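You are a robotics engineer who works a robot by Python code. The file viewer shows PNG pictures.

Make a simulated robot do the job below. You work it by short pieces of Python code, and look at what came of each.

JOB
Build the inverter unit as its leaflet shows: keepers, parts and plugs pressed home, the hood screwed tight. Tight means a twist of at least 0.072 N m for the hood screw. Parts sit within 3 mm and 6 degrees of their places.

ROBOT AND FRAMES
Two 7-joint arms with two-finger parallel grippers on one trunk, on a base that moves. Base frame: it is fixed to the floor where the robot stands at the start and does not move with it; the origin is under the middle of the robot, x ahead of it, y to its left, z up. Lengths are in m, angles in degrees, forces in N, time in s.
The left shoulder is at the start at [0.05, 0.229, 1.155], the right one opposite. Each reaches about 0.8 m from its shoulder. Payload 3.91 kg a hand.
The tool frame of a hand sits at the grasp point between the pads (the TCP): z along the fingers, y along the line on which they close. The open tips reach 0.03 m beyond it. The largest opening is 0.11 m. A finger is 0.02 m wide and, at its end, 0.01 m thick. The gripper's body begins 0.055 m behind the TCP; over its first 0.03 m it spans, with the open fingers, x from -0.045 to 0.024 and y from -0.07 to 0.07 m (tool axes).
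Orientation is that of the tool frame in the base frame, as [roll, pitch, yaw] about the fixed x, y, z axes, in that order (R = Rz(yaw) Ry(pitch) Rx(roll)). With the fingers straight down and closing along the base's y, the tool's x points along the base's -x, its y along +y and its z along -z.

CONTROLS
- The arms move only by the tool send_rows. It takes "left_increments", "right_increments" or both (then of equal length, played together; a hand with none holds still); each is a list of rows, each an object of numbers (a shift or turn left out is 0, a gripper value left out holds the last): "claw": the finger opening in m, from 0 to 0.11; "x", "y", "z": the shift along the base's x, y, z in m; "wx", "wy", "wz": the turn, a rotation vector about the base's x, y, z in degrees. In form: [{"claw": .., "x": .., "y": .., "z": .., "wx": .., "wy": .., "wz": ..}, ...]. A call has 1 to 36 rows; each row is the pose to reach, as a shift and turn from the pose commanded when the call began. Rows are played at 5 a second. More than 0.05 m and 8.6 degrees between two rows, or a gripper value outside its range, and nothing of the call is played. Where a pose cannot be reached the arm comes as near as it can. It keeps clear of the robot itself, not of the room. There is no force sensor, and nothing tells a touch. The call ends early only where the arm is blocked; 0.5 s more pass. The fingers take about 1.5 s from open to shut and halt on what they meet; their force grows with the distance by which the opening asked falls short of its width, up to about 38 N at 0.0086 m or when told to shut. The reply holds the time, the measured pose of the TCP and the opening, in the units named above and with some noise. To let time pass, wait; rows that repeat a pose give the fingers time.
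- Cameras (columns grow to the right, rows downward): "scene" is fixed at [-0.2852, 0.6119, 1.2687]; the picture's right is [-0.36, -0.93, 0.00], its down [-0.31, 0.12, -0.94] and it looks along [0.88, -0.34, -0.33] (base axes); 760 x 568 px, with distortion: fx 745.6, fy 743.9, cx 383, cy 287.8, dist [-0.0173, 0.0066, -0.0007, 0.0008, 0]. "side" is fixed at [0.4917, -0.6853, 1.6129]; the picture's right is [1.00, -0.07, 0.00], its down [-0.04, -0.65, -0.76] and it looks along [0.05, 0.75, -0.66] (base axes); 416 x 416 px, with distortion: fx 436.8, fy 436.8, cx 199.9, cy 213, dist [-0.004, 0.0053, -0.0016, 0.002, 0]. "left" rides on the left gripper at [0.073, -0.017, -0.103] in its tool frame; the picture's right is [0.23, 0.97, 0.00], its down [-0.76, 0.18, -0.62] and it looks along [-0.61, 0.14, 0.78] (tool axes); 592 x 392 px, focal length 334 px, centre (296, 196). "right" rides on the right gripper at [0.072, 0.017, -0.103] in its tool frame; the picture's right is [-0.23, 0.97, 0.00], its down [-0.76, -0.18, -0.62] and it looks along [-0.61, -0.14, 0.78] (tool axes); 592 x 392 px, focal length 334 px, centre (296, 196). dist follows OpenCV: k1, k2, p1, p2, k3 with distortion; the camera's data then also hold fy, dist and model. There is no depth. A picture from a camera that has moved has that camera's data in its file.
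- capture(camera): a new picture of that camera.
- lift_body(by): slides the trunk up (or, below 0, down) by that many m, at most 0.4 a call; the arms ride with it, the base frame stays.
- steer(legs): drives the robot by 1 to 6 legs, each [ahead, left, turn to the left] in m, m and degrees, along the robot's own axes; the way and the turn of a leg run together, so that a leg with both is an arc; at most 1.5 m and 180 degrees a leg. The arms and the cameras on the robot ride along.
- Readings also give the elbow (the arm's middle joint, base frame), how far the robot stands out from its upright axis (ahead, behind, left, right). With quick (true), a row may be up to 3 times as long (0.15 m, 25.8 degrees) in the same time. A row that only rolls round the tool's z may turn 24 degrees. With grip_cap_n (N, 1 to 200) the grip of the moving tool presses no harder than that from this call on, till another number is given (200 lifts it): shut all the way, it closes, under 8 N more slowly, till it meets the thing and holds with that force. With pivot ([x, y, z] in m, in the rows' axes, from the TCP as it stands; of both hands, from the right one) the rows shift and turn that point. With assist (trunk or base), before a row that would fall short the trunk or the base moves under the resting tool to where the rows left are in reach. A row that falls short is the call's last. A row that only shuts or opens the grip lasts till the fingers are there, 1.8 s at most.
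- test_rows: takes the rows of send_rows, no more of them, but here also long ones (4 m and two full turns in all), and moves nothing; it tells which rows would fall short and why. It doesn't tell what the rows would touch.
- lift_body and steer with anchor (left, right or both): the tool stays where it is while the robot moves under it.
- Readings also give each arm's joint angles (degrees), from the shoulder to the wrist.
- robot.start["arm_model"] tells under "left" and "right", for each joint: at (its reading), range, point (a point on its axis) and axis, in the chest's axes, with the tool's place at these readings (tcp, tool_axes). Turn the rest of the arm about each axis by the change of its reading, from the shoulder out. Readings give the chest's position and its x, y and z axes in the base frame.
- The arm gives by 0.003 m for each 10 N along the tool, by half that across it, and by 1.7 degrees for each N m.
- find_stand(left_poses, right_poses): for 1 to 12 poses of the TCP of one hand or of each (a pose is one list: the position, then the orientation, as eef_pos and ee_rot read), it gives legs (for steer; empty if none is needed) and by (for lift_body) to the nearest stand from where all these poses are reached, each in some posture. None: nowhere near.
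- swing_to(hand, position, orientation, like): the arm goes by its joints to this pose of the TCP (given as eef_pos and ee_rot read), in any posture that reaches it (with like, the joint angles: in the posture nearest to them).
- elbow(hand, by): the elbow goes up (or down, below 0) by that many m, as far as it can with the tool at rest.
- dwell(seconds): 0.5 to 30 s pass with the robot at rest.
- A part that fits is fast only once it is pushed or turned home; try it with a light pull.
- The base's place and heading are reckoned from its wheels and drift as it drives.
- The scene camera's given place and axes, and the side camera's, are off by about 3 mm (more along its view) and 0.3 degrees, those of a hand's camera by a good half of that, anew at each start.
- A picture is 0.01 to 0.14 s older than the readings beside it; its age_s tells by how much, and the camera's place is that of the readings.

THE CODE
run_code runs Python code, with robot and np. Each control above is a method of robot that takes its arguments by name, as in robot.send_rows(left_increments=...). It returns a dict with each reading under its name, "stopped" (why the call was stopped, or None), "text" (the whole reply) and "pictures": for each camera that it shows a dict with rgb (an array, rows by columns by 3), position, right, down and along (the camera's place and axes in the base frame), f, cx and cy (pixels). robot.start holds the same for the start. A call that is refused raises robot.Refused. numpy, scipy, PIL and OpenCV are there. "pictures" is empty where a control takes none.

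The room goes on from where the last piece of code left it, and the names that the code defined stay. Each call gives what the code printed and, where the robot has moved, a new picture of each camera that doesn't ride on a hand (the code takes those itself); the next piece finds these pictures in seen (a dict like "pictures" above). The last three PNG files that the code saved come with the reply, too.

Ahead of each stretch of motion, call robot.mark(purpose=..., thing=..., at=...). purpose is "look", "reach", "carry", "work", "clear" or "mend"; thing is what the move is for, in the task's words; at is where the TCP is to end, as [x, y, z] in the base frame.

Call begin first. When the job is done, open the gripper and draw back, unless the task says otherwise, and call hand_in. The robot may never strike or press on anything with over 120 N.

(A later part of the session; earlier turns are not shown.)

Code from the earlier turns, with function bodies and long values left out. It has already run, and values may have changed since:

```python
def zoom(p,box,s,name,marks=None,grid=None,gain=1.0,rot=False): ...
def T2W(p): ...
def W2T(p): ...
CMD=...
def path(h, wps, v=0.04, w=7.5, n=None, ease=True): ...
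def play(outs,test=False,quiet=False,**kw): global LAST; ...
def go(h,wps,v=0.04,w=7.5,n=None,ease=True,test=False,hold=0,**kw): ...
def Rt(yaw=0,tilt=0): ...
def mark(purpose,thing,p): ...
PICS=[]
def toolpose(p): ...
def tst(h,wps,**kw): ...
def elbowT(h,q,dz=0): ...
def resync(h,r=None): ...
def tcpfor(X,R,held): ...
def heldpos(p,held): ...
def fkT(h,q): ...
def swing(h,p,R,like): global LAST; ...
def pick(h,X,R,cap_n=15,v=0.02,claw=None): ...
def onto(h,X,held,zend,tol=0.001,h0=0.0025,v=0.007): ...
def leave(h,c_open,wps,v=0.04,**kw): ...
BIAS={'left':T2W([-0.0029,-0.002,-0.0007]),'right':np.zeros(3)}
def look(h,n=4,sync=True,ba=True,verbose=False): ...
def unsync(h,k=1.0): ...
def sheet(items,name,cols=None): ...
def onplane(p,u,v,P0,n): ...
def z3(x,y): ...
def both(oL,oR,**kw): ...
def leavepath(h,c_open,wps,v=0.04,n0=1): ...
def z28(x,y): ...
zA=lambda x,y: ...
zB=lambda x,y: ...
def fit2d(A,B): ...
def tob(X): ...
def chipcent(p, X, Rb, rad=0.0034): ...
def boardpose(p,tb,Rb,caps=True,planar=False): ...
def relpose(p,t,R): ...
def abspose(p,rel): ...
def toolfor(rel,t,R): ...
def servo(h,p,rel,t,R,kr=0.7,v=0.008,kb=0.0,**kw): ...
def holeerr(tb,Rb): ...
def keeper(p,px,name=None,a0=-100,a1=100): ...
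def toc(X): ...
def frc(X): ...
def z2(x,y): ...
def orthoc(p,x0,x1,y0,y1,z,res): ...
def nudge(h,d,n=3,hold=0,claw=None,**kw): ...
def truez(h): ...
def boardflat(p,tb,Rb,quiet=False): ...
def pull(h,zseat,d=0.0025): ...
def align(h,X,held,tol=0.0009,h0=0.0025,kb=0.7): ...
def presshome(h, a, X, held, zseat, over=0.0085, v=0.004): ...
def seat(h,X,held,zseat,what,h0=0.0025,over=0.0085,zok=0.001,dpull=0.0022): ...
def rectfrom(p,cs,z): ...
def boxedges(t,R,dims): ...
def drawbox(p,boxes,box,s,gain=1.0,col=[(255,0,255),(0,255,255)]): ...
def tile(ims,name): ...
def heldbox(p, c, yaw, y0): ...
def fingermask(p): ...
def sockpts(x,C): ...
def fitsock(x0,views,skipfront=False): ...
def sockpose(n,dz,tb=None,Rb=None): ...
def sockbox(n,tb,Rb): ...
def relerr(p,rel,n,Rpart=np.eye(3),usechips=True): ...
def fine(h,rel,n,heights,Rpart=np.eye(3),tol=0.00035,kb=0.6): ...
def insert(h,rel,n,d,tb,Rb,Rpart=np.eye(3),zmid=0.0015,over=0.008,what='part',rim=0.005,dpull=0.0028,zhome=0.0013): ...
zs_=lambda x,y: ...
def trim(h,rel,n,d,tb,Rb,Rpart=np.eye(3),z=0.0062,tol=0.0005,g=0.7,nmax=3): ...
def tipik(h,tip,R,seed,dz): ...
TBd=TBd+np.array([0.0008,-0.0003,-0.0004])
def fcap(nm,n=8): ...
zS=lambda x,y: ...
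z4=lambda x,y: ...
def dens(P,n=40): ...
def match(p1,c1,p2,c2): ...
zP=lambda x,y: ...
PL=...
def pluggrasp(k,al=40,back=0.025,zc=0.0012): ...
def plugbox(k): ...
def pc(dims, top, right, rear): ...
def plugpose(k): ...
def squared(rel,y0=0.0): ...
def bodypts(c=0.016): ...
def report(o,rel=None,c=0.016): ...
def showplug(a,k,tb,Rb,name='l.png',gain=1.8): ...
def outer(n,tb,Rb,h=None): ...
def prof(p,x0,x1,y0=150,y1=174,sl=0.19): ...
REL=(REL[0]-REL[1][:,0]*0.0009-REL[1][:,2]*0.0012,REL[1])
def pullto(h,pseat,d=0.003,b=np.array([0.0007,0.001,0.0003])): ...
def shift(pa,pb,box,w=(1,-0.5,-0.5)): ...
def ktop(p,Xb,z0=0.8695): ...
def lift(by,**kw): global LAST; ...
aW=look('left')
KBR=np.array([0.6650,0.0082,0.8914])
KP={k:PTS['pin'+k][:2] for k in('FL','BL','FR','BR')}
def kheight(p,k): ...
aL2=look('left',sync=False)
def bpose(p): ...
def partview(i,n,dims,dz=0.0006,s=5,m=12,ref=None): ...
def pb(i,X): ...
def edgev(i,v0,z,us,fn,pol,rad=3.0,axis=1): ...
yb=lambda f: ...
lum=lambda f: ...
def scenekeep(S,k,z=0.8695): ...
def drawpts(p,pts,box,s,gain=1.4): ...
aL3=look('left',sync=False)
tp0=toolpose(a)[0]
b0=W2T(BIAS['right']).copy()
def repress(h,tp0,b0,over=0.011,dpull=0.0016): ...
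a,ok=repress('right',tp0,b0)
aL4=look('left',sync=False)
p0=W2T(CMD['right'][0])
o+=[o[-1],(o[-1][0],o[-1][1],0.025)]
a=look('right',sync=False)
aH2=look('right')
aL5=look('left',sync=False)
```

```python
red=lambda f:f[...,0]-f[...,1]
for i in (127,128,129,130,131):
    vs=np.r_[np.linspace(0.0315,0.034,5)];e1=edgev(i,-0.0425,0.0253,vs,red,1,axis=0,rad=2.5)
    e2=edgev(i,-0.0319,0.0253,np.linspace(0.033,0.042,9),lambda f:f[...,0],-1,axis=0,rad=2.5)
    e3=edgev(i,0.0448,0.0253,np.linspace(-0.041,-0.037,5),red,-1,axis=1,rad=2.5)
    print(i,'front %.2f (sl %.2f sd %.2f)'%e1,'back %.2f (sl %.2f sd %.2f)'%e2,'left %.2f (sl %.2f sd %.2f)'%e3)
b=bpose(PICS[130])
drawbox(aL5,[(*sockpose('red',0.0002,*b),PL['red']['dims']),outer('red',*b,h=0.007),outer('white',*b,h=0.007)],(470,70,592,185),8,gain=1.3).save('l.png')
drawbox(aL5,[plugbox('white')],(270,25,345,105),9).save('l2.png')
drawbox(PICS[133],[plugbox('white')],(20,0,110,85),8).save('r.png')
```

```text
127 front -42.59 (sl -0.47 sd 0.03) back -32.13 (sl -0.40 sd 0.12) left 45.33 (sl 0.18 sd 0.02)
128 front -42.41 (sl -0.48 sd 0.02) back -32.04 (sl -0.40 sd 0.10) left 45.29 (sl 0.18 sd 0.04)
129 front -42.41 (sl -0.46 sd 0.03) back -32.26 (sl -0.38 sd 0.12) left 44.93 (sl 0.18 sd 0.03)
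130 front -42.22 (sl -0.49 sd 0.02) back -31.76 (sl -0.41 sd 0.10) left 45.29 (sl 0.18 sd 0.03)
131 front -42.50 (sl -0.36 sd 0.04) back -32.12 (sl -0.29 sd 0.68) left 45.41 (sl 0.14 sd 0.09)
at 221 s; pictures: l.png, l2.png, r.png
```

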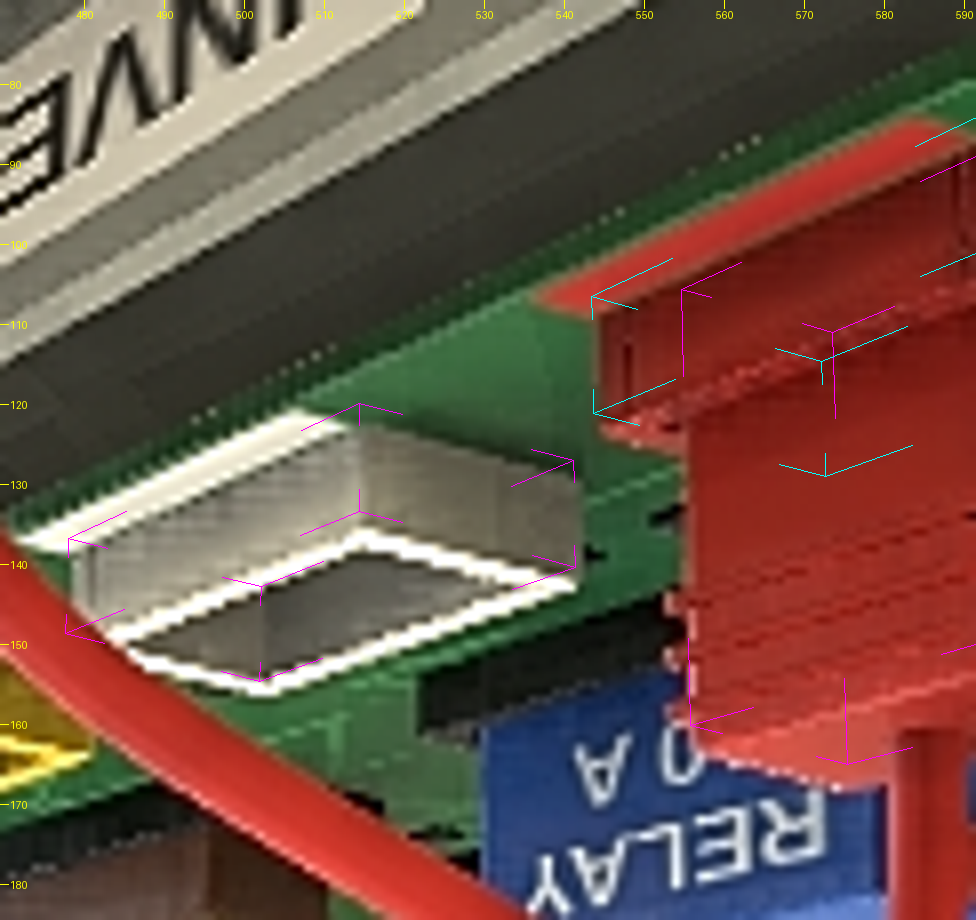

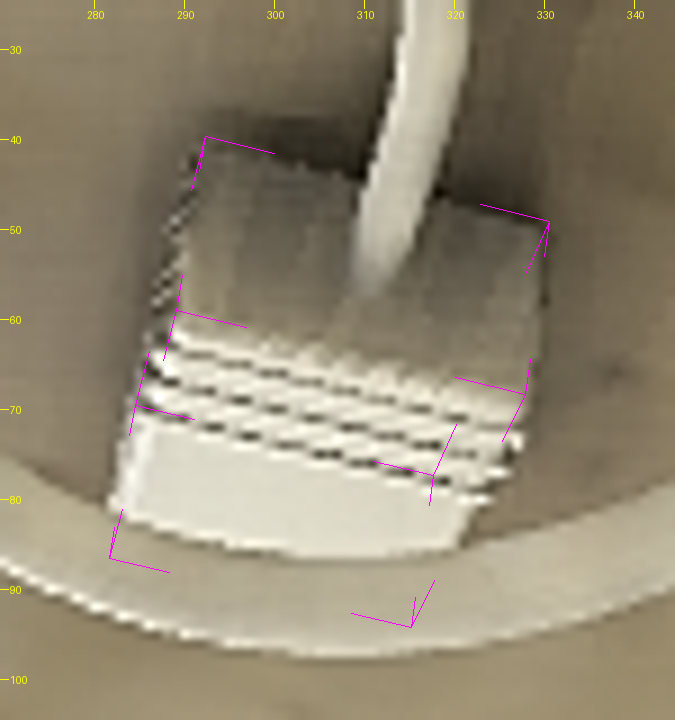

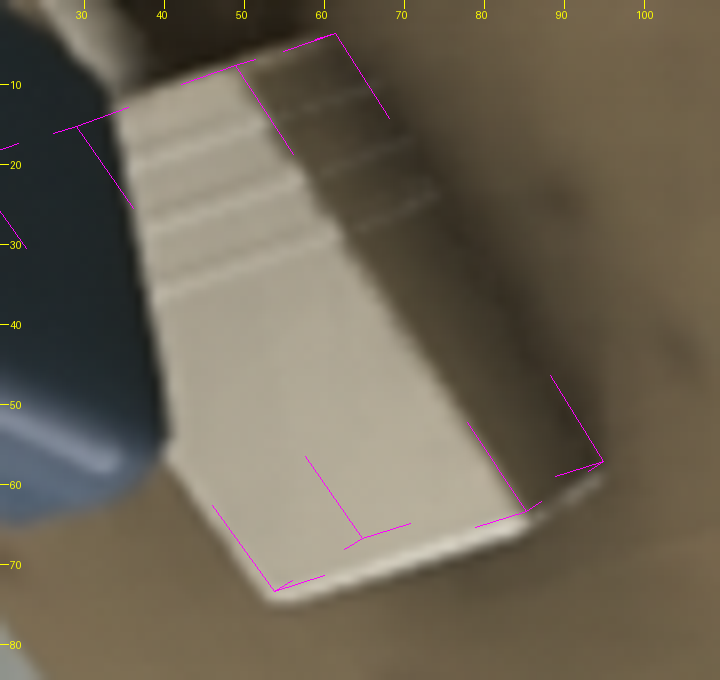

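```python
PL['white']=dict(c=[0.4783,0.0668],psi=-87.8,dims=(0.0101,0.0183,0.0252),z=0.8451)
G,Rg=pluggrasp('white',back=0.0245,zc=0.0012)
mark('reach','white plug',G)
unsync('left')
go('left',[(G+[-0.0003,-0.003,0.012],Rg,None),(G+[-0.0003,-0.001,-0.0004],Rg,None)],v=0.014)
a=look('left')
drawbox(a,[plugbox('white')],(200,40,400,200),5).save('l.png');print(G)
```

```text
left t=222.3 meas(T)=[0.4748 0.0917 0.8709] cmd(T)=[0.4771 0.0894 0.87  ] err_mm=[-2.3  2.3  0.9] rot_err=[ 0.3   0.01 -0.1 ] grip=0.0276 q=[54.8, 59.8, -114.9, 127.9, 39.6, -23.6, -4.4] chestz=1.2713
pic 157 left specks (7, 0, array([0., 0.])) tool(T) [0.4758 0.0918 0.8707] -cmd [-1.3  2.4  0.6] bias [-1.3  2.4  0.6] rot-cmd [ 0.25 -0.07 -0.05] ZT 0.8398
[0.4774 0.0904 0.8704]
at 222 s; pictures: scene, side, l.png
```

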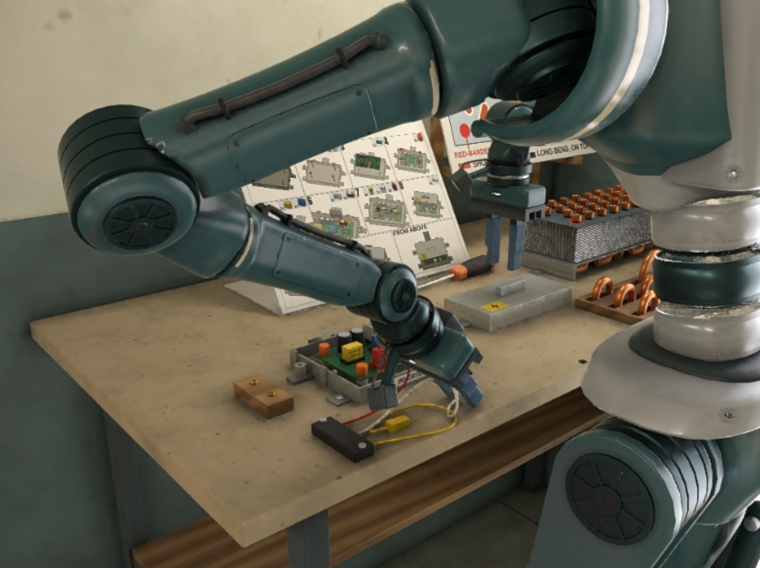

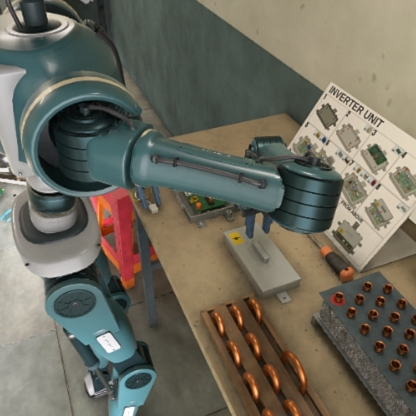

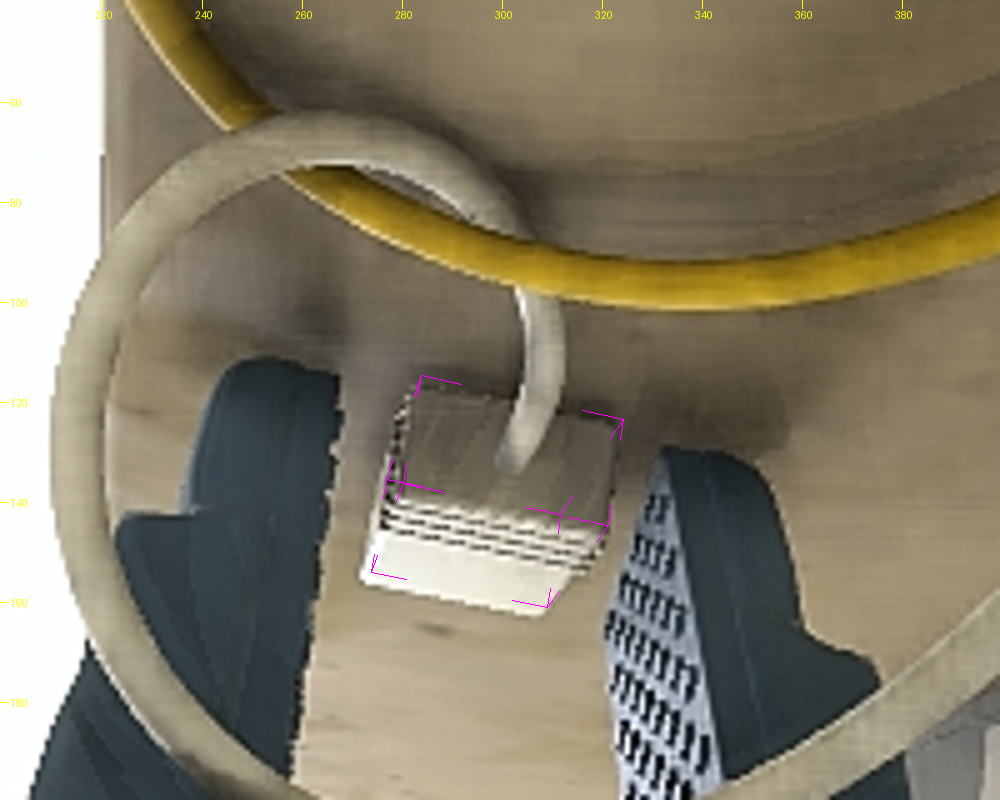

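```python
p0=W2T(CMD['left'][0])
pick('left',p0+[0.0009,-0.002,0],None,cap_n=38)
a=look('left')
RELw=squared(relpose(a,*plugpose('white')),0.0)
print(RELw[0],REL[0])
tile([drawbox(a,[(*abspose(a,RELw),PL['white']['dims'])],(265,103,330,173),9),drawbox(a,[(*abspose(a,REL),PL['white']['dims'])],(265,103,330,173),9)],'l.png')
```

```text
left t=223.0 meas(T)=[0.4767 0.091  0.8706] cmd(T)=[0.4767 0.0898 0.8707] err_mm=[-0.   1.2 -0.1] rot_err=[-0.01  0.23  0.11] grip=0.0177 q=[55.5, 59.5, -115.3, 127.5, 40.9, -22.9, -5.0] chestz=1.2713
pic 158 left specks (11, 3, array([-0.1, -0.6])) tool(T) [0.4778 0.0912 0.8702] -cmd [ 1.1  1.4 -0.4] bias [-0.2  3.8  0.2] rot-cmd [-0.05  0.27  0.18] ZT 0.8398
[-0.0121  0.      0.043 ] [-0.0118  0.      0.0429]
at 223 s; pictures: scene, side, l.png
```

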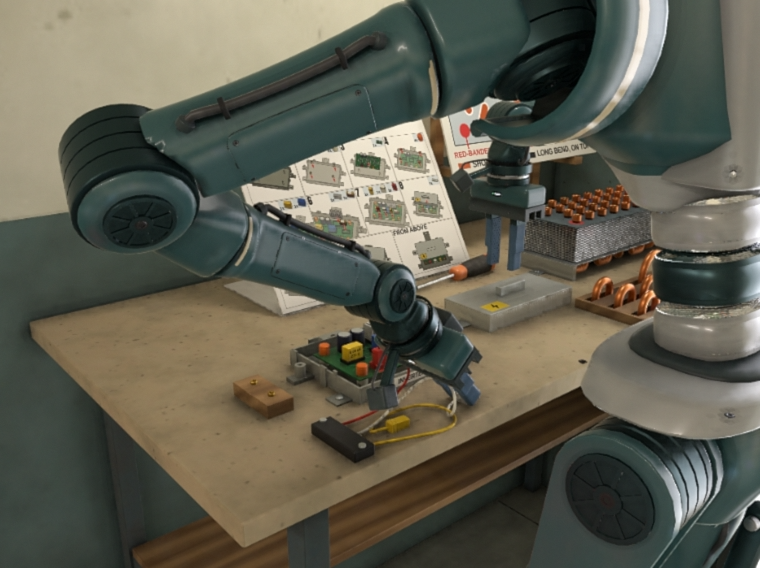

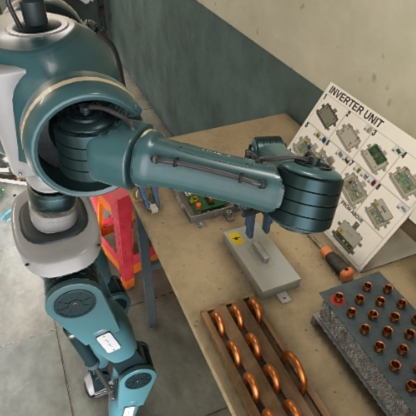

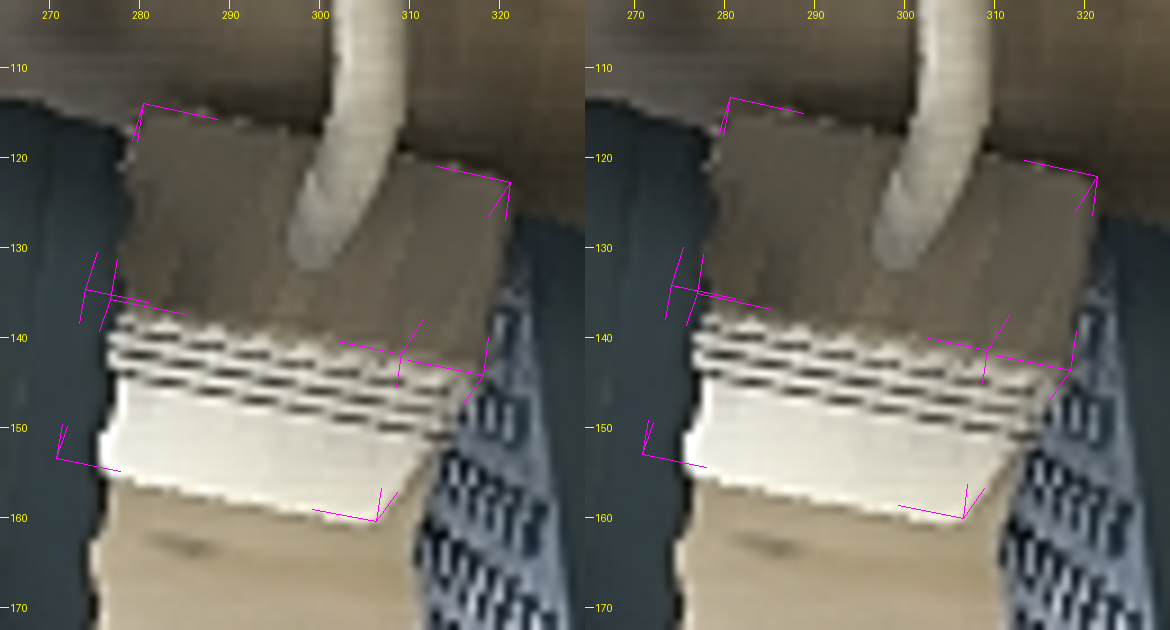

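```python
REL=(RELw[0]+RELw[1][:,0]*0.0001,RELw[1])
tb,Rb=bpose(PICS[144]);print(tb-TBd)
unsync('left',0.5)
tI,RI=toolfor(REL,*sockpose('white',0.016,tb,Rb));tI=tI-[0.0008,0.001,0.001]
p0=W2T(CMD['left'][0]);BIAS['left']*=0
o=path('left',[(p0+[0.004,0.003,0.026],Rt(-85,35),None),([0.545,0.085,0.930],Rt(-48,-5),None),(tI+[-0.005,0.0,0.012],Rt(-5,-46),None),(tI,RI,None)],v=0.03)
report(o,REL,c=0.018)
print([round(np.linalg.norm(W2T(p+R@(REL[0]+REL[1][:,2]*0.033))-[0.49,0.225,0.847]),3) for p,R,_ in o])
play({'left':o},test=True)
```

```text
[-0.001   0.0009  0.0007]
tcp [0.479 0.091 0.881] body [0.531 0.147 0.909] tips [0.499 0.081 0.851] cam [0.469 0.219 0.9  ] part [0.481 0.055 0.855]
tcp [0.483 0.092 0.899] body [0.533 0.148 0.931] tips [0.503 0.086 0.868] cam [0.467 0.218 0.928] part [0.487 0.059 0.87 ]
tcp [0.489 0.092 0.907] body [0.536 0.149 0.942] tips [0.508 0.09  0.875] cam [0.465 0.213 0.947] part [0.494 0.061 0.875]
tcp [0.497 0.091 0.913] body [0.54  0.149 0.951] tips [0.514 0.093 0.881] cam [0.464 0.207 0.965] part [0.503 0.064 0.879]
tcp [0.505 0.09  0.919] body [0.545 0.148 0.96 ] tips [0.521 0.096 0.886] cam [0.466 0.198 0.981] part [0.512 0.066 0.882]
tcp [0.513 0.089 0.923] body [0.551 0.146 0.968] tips [0.528 0.099 0.891] cam [0.469 0.188 0.995] part [0.521 0.069 0.884]
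tcp [0.522 0.088 0.926] body [0.557 0.144 0.974] tips [0.535 0.101 0.894] cam [0.473 0.177 1.007] part [0.53  0.071 0.886]
tcp [0.531 0.087 0.929] body [0.563 0.141 0.98 ] tips [0.541 0.104 0.897] cam [0.478 0.165 1.018] part [0.538 0.074 0.886]
tcp [0.54  0.086 0.93 ] body [0.612 0.085 0.982] tips [0.56  0.09  0.899] cam [0.502 0.13  1.027] part [0.546 0.077 0.887]
tcp [0.547 0.085 0.93 ] body [0.623 0.086 0.979] tips [0.565 0.093 0.899] cam [0.511 0.12  1.031] part [0.552 0.079 0.886]
tcp [0.555 0.083 0.93 ] body [0.633 0.089 0.973] tips [0.57  0.094 0.898] cam [0.524 0.112 1.035] part [0.557 0.08  0.885]
tcp [0.563 0.082 0.93 ] body [0.643 0.093 0.967] tips [0.574 0.095 0.897] cam [0.538 0.104 1.038] part [0.561 0.08  0.885]
tcp [0.57  0.081 0.929] body [0.652 0.097 0.961] tips [0.578 0.096 0.896] cam [0.552 0.097 1.039] part [0.565 0.08  0.885]
tcp [0.578 0.079 0.928] body [0.66  0.101 0.955] tips [0.582 0.096 0.896] cam [0.567 0.09  1.04 ] part [0.57  0.08  0.884]
tcp [0.585 0.078 0.927] body [0.667 0.106 0.949] tips [0.585 0.096 0.895] cam [0.582 0.084 1.04 ] part [0.573 0.08  0.884]
tcp [0.592 0.077 0.926] body [0.673 0.111 0.942] tips [0.588 0.096 0.895] cam [0.597 0.079 1.039] part [0.577 0.079 0.884]
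tcp [0.599 0.076 0.924] body [0.678 0.117 0.936] tips [0.591 0.096 0.894] cam [0.612 0.074 1.036] part [0.581 0.078 0.884]
tcp [0.605 0.076 0.922] body [0.682 0.122 0.93 ] tips [0.593 0.096 0.894] cam [0.628 0.071 1.033] part [0.584 0.078 0.883]
tcp [0.61  0.076 0.915] body [0.683 0.128 0.918] tips [0.595 0.095 0.888] cam [0.641 0.072 1.024] part [0.586 0.077 0.877]
tcp [0.612 0.076 0.909] body [0.683 0.02  0.91 ] tips [0.596 0.057 0.883] cam [0.646 0.044 1.017] part [0.587 0.076 0.873]
[np.float64(0.138), np.float64(0.137), np.float64(0.137), np.float64(0.137), np.float64(0.139), np.float64(0.141), np.float64(0.143), np.float64(0.146), np.float64(0.148), np.float64(0.151), np.float64(0.154), np.float64(0.158), np.float64(0.163), np.float64(0.167), np.float64(0.172), np.float64(0.177), np.float64(0.181), np.float64(0.186), np.float64(0.187), np.float64(0.187)]
every row is in reach
at 223 s; pictures: scene, side
```

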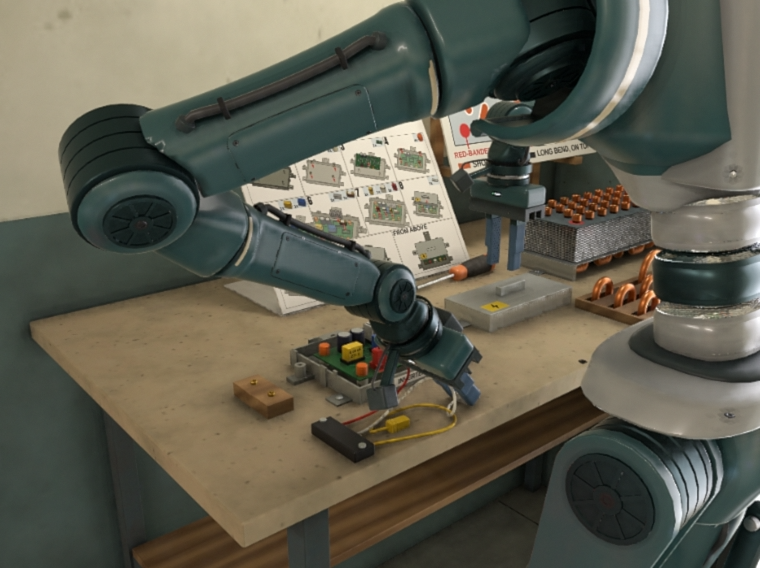

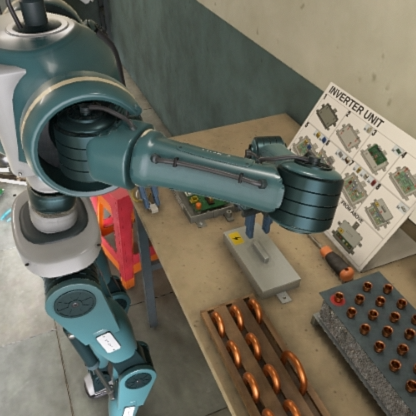

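```python
CMD['left'][0]=CMD['left'][0]-T2W([-0.0001,0.0019,0.0001]);p0=W2T(CMD['left'][0])
o=path('left',[(p0+[0.004,0.0,0.026],Rt(-85,35),None),([0.545,0.072,0.930],Rt(-48,-5),None),(tI+[-0.005,-0.003,0.012],Rt(-5,-46),None),(tI,RI,None)],v=0.03)
mark('carry','white plug',toolfor(REL,*sockpose('white',0.0,tb,Rb))[0])
play({'left':o})
a=look('left');d,r,tb,Rb=relerr(a,REL,'white')
zoom(a,(0,0,592,392),2,'l2.png');showplug(a,'white',tb,Rb,gain=1.0)
```

```text
left t=227.5 meas(T)=[0.611  0.0783 0.9099] cmd(T)=[0.6122 0.0757 0.9095] err_mm=[-1.3  2.6  0.4] rot_err=[ 0.19 -0.06 -0.01] grip=0.0177 q=[61.4, 18.4, -88.7, 68.2, 105.8, -105.2, 51.8] chestz=1.2718
pic 159 left specks (51, 37, array([ 0.9, -0.2])) tool(T) [0.6114 0.0786 0.911 ] -cmd [-0.9  2.8  1.5] bias [-0.9  2.8  1.5] rot-cmd [ 0.18 -0.13  0.04] ZT 0.8399
  white: off mm [-1.41  1.85 16.98] rot [ 0.18 -0.13 -0.09] (board [-1.21  1.06  0.24])
at 227 s; pictures: scene, side, l2.png, l.png
```

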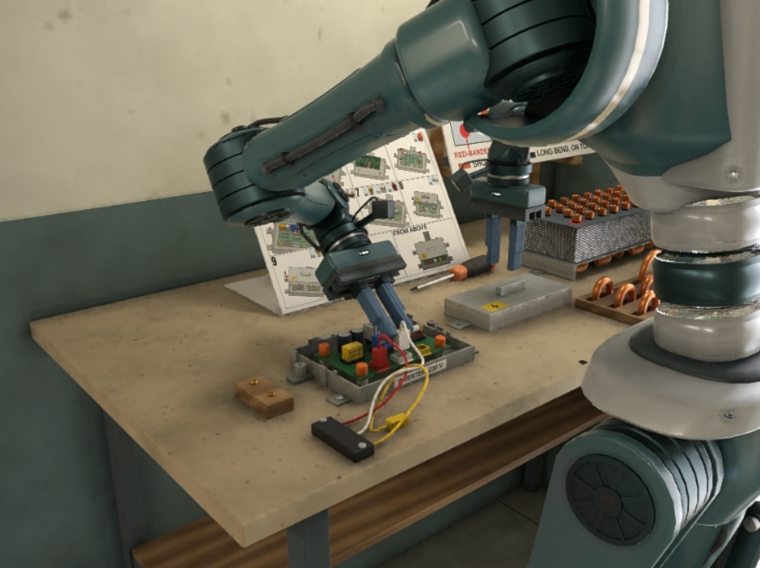

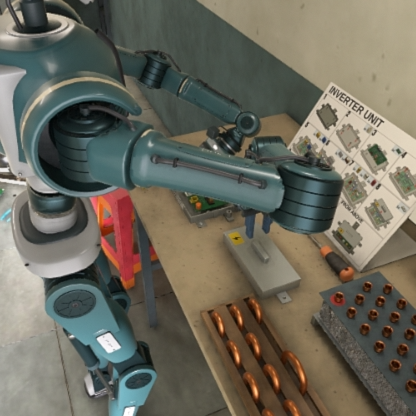

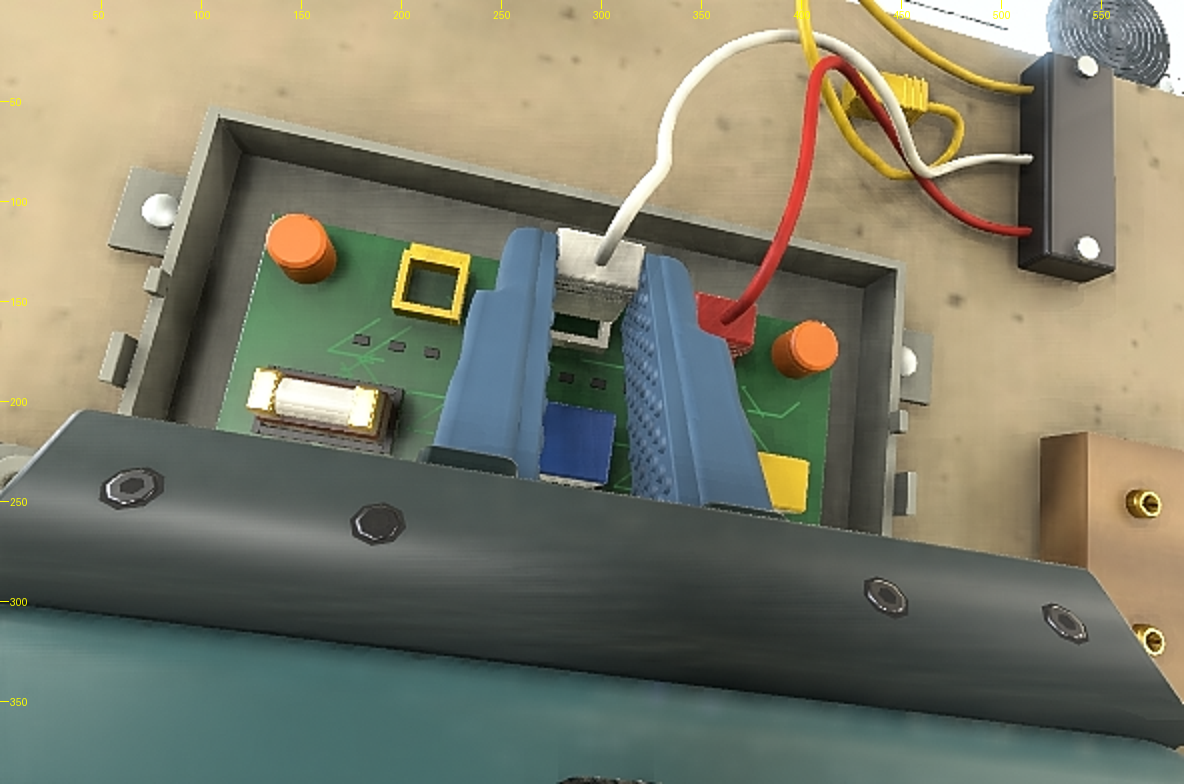

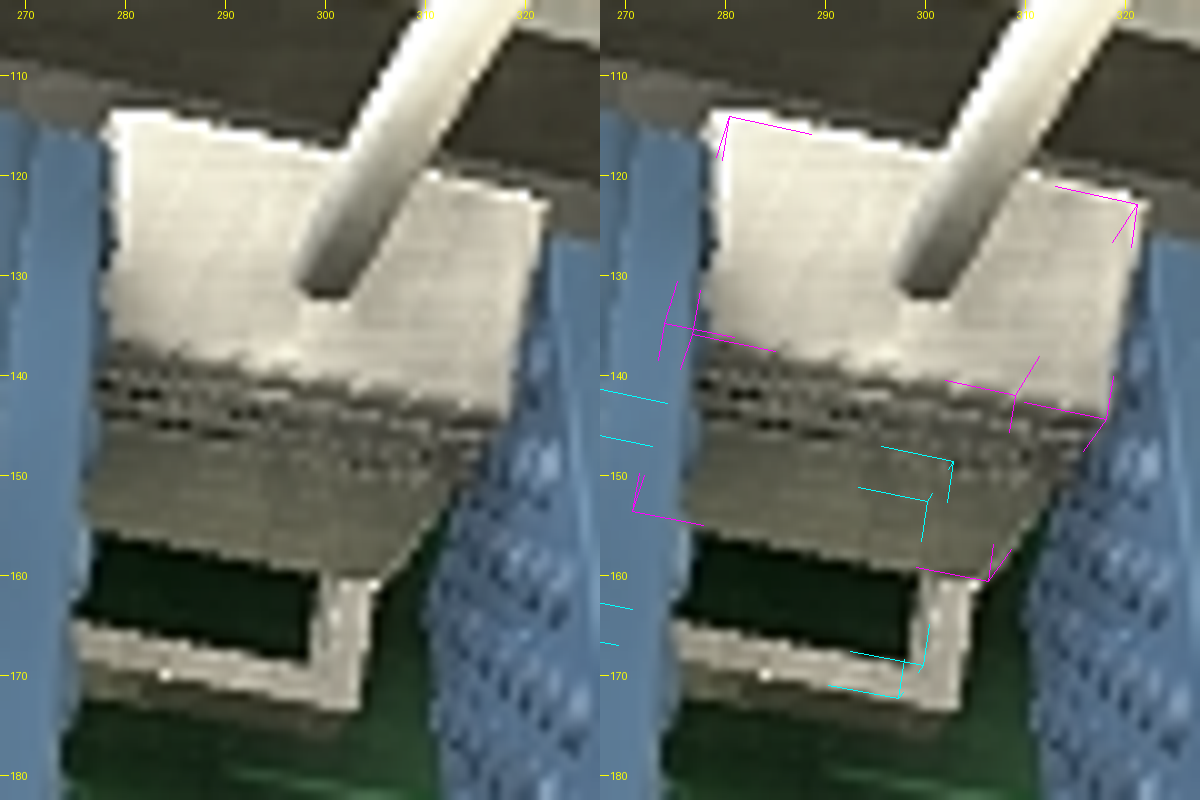

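```python
nudge('left',Rb@np.array([-d[0]*0.7,-d[1]*0.7,0.0105-d[2]]),n=2)
a=look('left');d,r,tb,Rb=relerr(a,REL,'white')
showplug(a,'white',tb,Rb,gain=1.2)
```

```text
left t=228.2 meas(T)=[0.6117 0.0764 0.903 ] cmd(T)=[0.6124 0.0773 0.9046] err_mm=[-0.7 -0.8 -1.6] rot_err=[ 0.26 -0.06  0.12] grip=0.0177 q=[61.0, 17.4, -88.9, 66.4, 105.3, -105.0, 50.8] chestz=1.2718
pic 160 left specks (45, 32, array([-0. ,  0.4])) tool(T) [0.6129 0.0769 0.9045] -cmd [ 0.6 -0.4 -0.1] bias [-0.3  2.4  1.5] rot-cmd [ 0.22 -0.06  0.1 ] ZT 0.8399
  white: off mm [ 0.03  0.   10.27] rot [ 0.22 -0.06  0.  ] (board [-1.13  1.18  0.43])
at 228 s; pictures: scene, side, l.png
```

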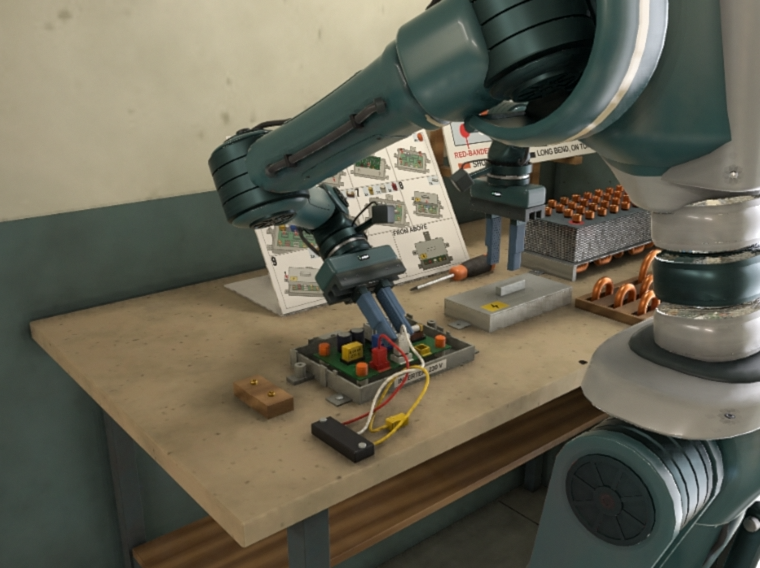

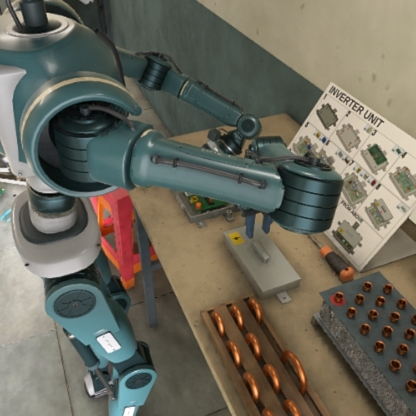

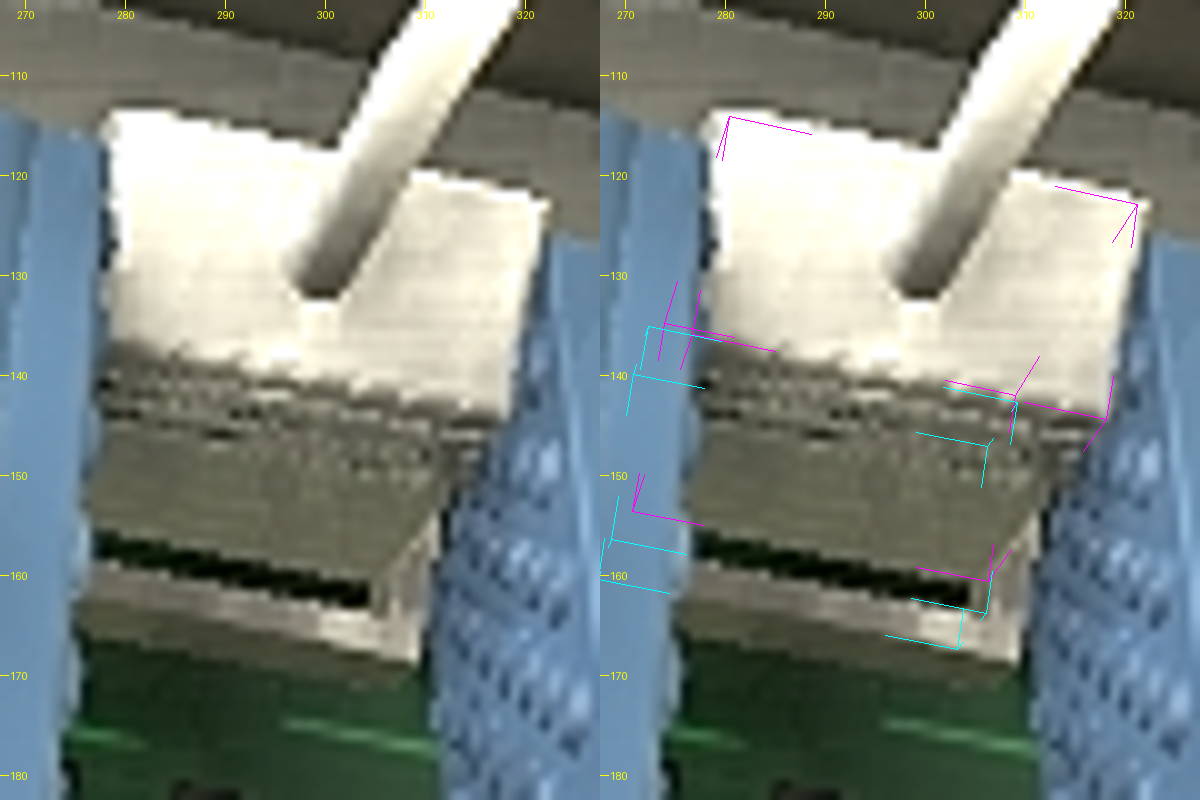

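```python
b0=W2T(BIAS['left']).copy()
nudge('left',Rb@np.array([-d[0]*0.8,-d[1]*0.8,0.003-d[2]]),n=3)
a=look('left');d,r,tb,Rb=relerr(a,REL,'white')
if d[2]<0.0063:
    mark('work','press the white plug home',toolfor(REL,*sockpose('white',0.0,tb,Rb))[0])
    ld=(W2T(BIAS['left'])-b0)[2];print('load',ld)
    nudge('left',[-0.0012,0,-(d[2]+0.0085-ld)],n=4,hold=1)
    a=look('left');d,r,tb,Rb=relerr(a,REL,'white')
showplug(a,'white',tb,Rb,gain=1.2)
```

```text
left t=229.4 meas(T)=[0.6133 0.0766 0.8994] cmd(T)=[0.6129 0.0769 0.8972] err_mm=[ 0.4 -0.3  2.2] rot_err=[0.07 0.24 0.15] grip=0.0177 q=[60.5, 17.0, -89.0, 65.1, 105.0, -104.9, 49.8] chestz=1.2719
pic 161 left specks (41, 28, array([-0.7,  0.3])) tool(T) [0.6131 0.0771 0.8993] -cmd [0.2 0.2 2.1] bias [-0.1  2.6  3.5] rot-cmd [0.05 0.21 0.1 ] ZT 0.8398
  white: off mm [0.14 0.23 5.31] rot [ 0.05  0.21 -0.03] (board [-1.21  1.08  0.31])
load 0.002072524410298482
left t=230.5 meas(T)=[0.6137 0.077  0.8944] cmd(T)=[0.6119 0.0771 0.8876] err_mm=[ 1.8 -0.1  6.8] rot_err=[ 0.13  0.94 -0.23] grip=0.0177 q=[60.0, 15.8, -89.1, 62.5, 104.8, -105.5, 48.3] chestz=1.2704
pic 162 left specks (37, 24, array([ 0. , -0.8])) tool(T) [0.6136 0.0767 0.8942] -cmd [ 1.7 -0.3  6.7] bias [ 1.6  2.3 10.2] rot-cmd [ 0.08  0.95 -0.11] ZT 0.8398
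  white: off mm [-1.1   0.91  0.9 ] rot [ 0.08  0.95 -0.01] (board [0. 0. 0.])
at 231 s; pictures: scene, side, l.png
```

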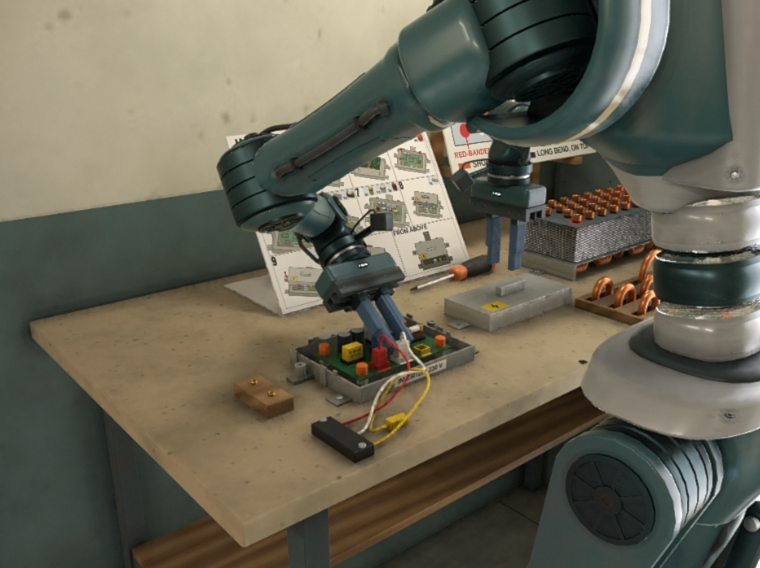

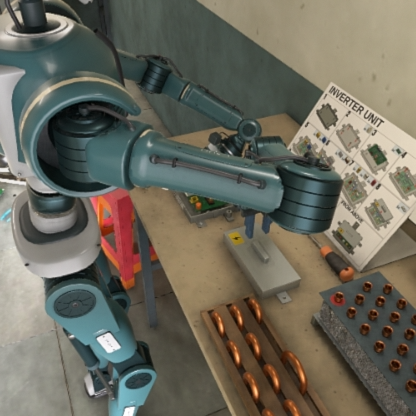

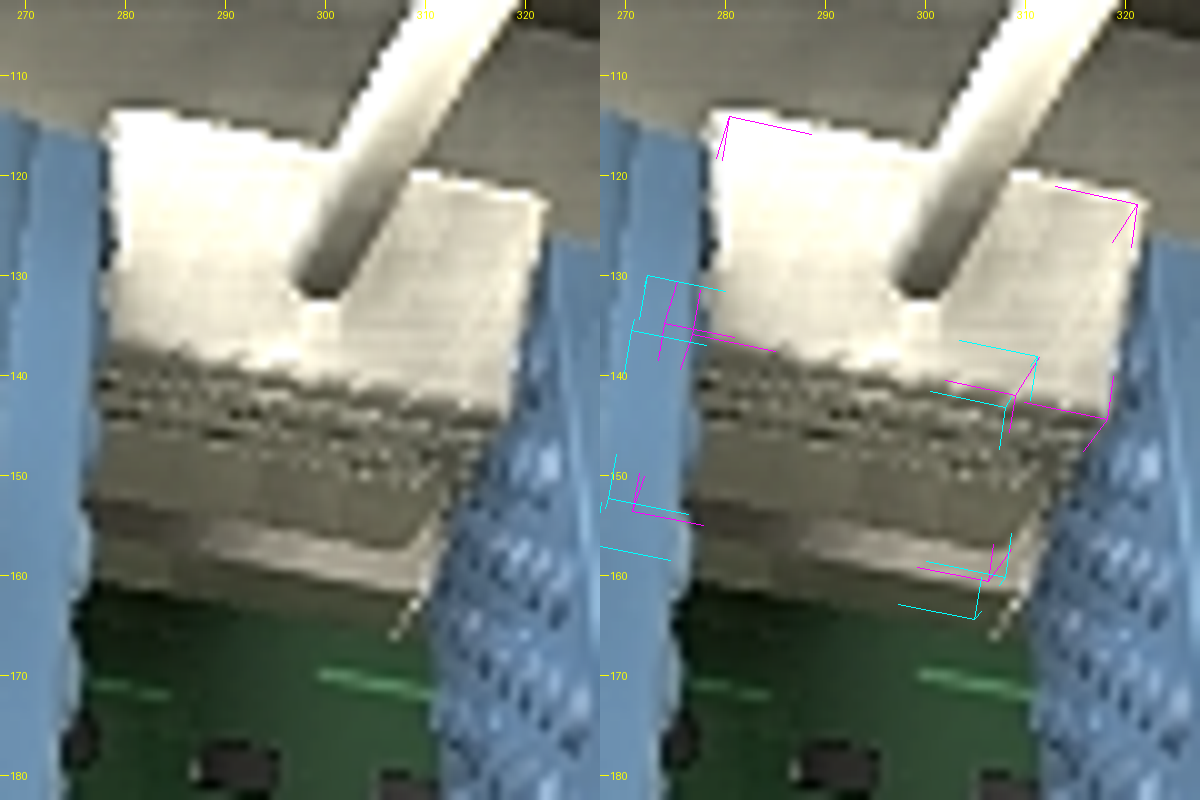

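```python
ps=toolpose(a)[0];aP1=a
unsync('left');go('left',[(ps-b0+[-0.0005,0,0.0026],None,None)],n=4,ease=False)
a=look('left');print('rose',(toolpose(a)[0][2]-ps[2])*1000);d,r,tb,Rb=relerr(a,REL,'white');print({k:kheight(a,k) for k in KP})
tile([zoom(q,(268,135,328,185),10,'tmp.jpg',gain=1.5) for q in(aP1,a)],'l.png')
```

```text
left t=231.5 meas(T)=[0.613  0.0761 0.8953] cmd(T)=[0.6134 0.0743 0.8954] err_mm=[-0.4  1.8 -0.1] rot_err=[ 0.13 -0.16 -0.03] grip=0.0177 q=[60.2, 16.9, -88.9, 65.2, 104.2, -104.6, 49.8] chestz=1.2713
pic 163 left specks (41, 28, array([ 0.2, -0.7])) tool(T) [0.6129 0.0765 0.8955] -cmd [-0.4  2.2  0.2] bias [-0.4  2.2  0.2] rot-cmd [ 0.14 -0.2  -0.01] ZT 0.8398
rose 1.303348120547776
  white: off mm [-1.02  0.67  1.69] rot [ 0.14 -0.2   0.1 ] (board [0. 0. 0.])
{'FL': (np.float64(869.9), 0.7, 0.2, 0.36), 'BL': None, 'FR': (np.float64(869.5), 0.53, 0.0, 0.23), 'BR': None}
at 232 s; pictures: scene, side, l.png
```

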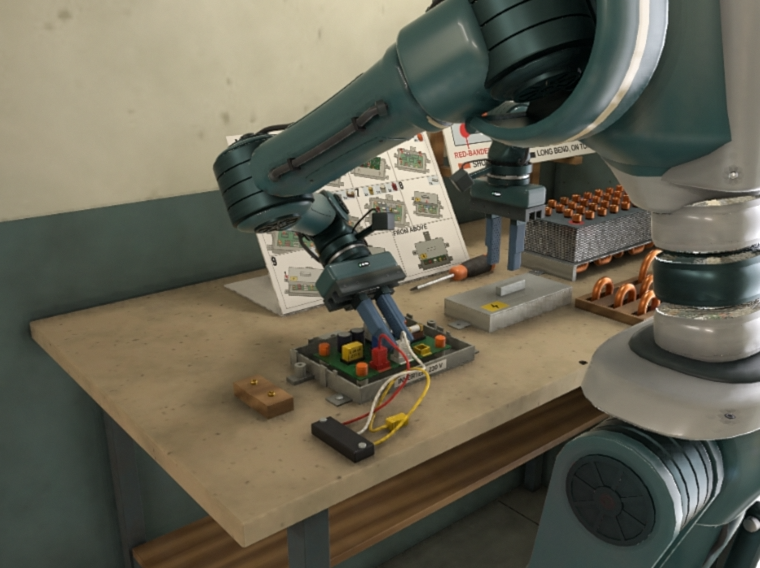

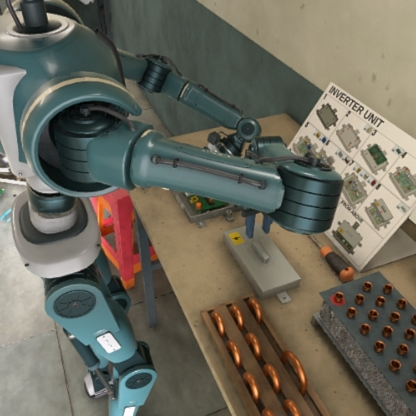

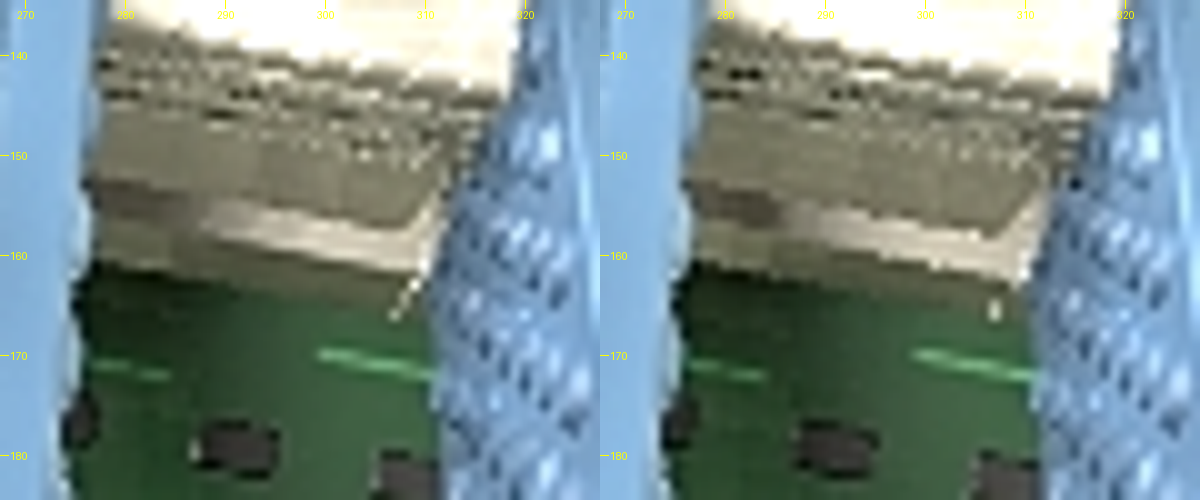

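```python
mark('clear','white plug',[0.62,0.077,0.93])
unsync('left');p0=W2T(CMD['left'][0])
o=path('left',[(p0+[0,0,-0.0025],None,None)],n=1,ease=False);o+=[o[-1],(o[-1][0],o[-1][1],0.0245)]
play({'left':o})
a=look('left',sync=False);S5=fcap('scene',12)
drawbox(S5,[plugbox('yellow')],(340,320,450,455),8,gain=1.1).save('s.png')
drawbox(PICS[159],[plugbox('yellow')],(380,0,530,130),7).save('l.png')
zoom(a,(0,0,592,392),2,'l2.png')
```

```text
left t=232.4 meas(T)=[0.6113 0.078  0.8938] cmd(T)=[0.6134 0.0743 0.8929] err_mm=[-2.1  3.7  0.9] rot_err=[ 0.13 -0.06 -0.23] grip=0.025 q=[60.0, 16.8, -88.9, 64.9, 104.2, -104.6, 49.5] chestz=1.2716
pic 164 left specks (41, 31, array([ 0.5, -0.8])) tool(T) [0.6122 0.077  0.8946] -cmd [-1.2  2.7  1.7] bias [-1.2  2.7  1.7] rot-cmd [ 0.05 -0.06 -0.04] ZT 0.8399
at 232 s; pictures: scene, side, s.png, l.png, l2.png
```

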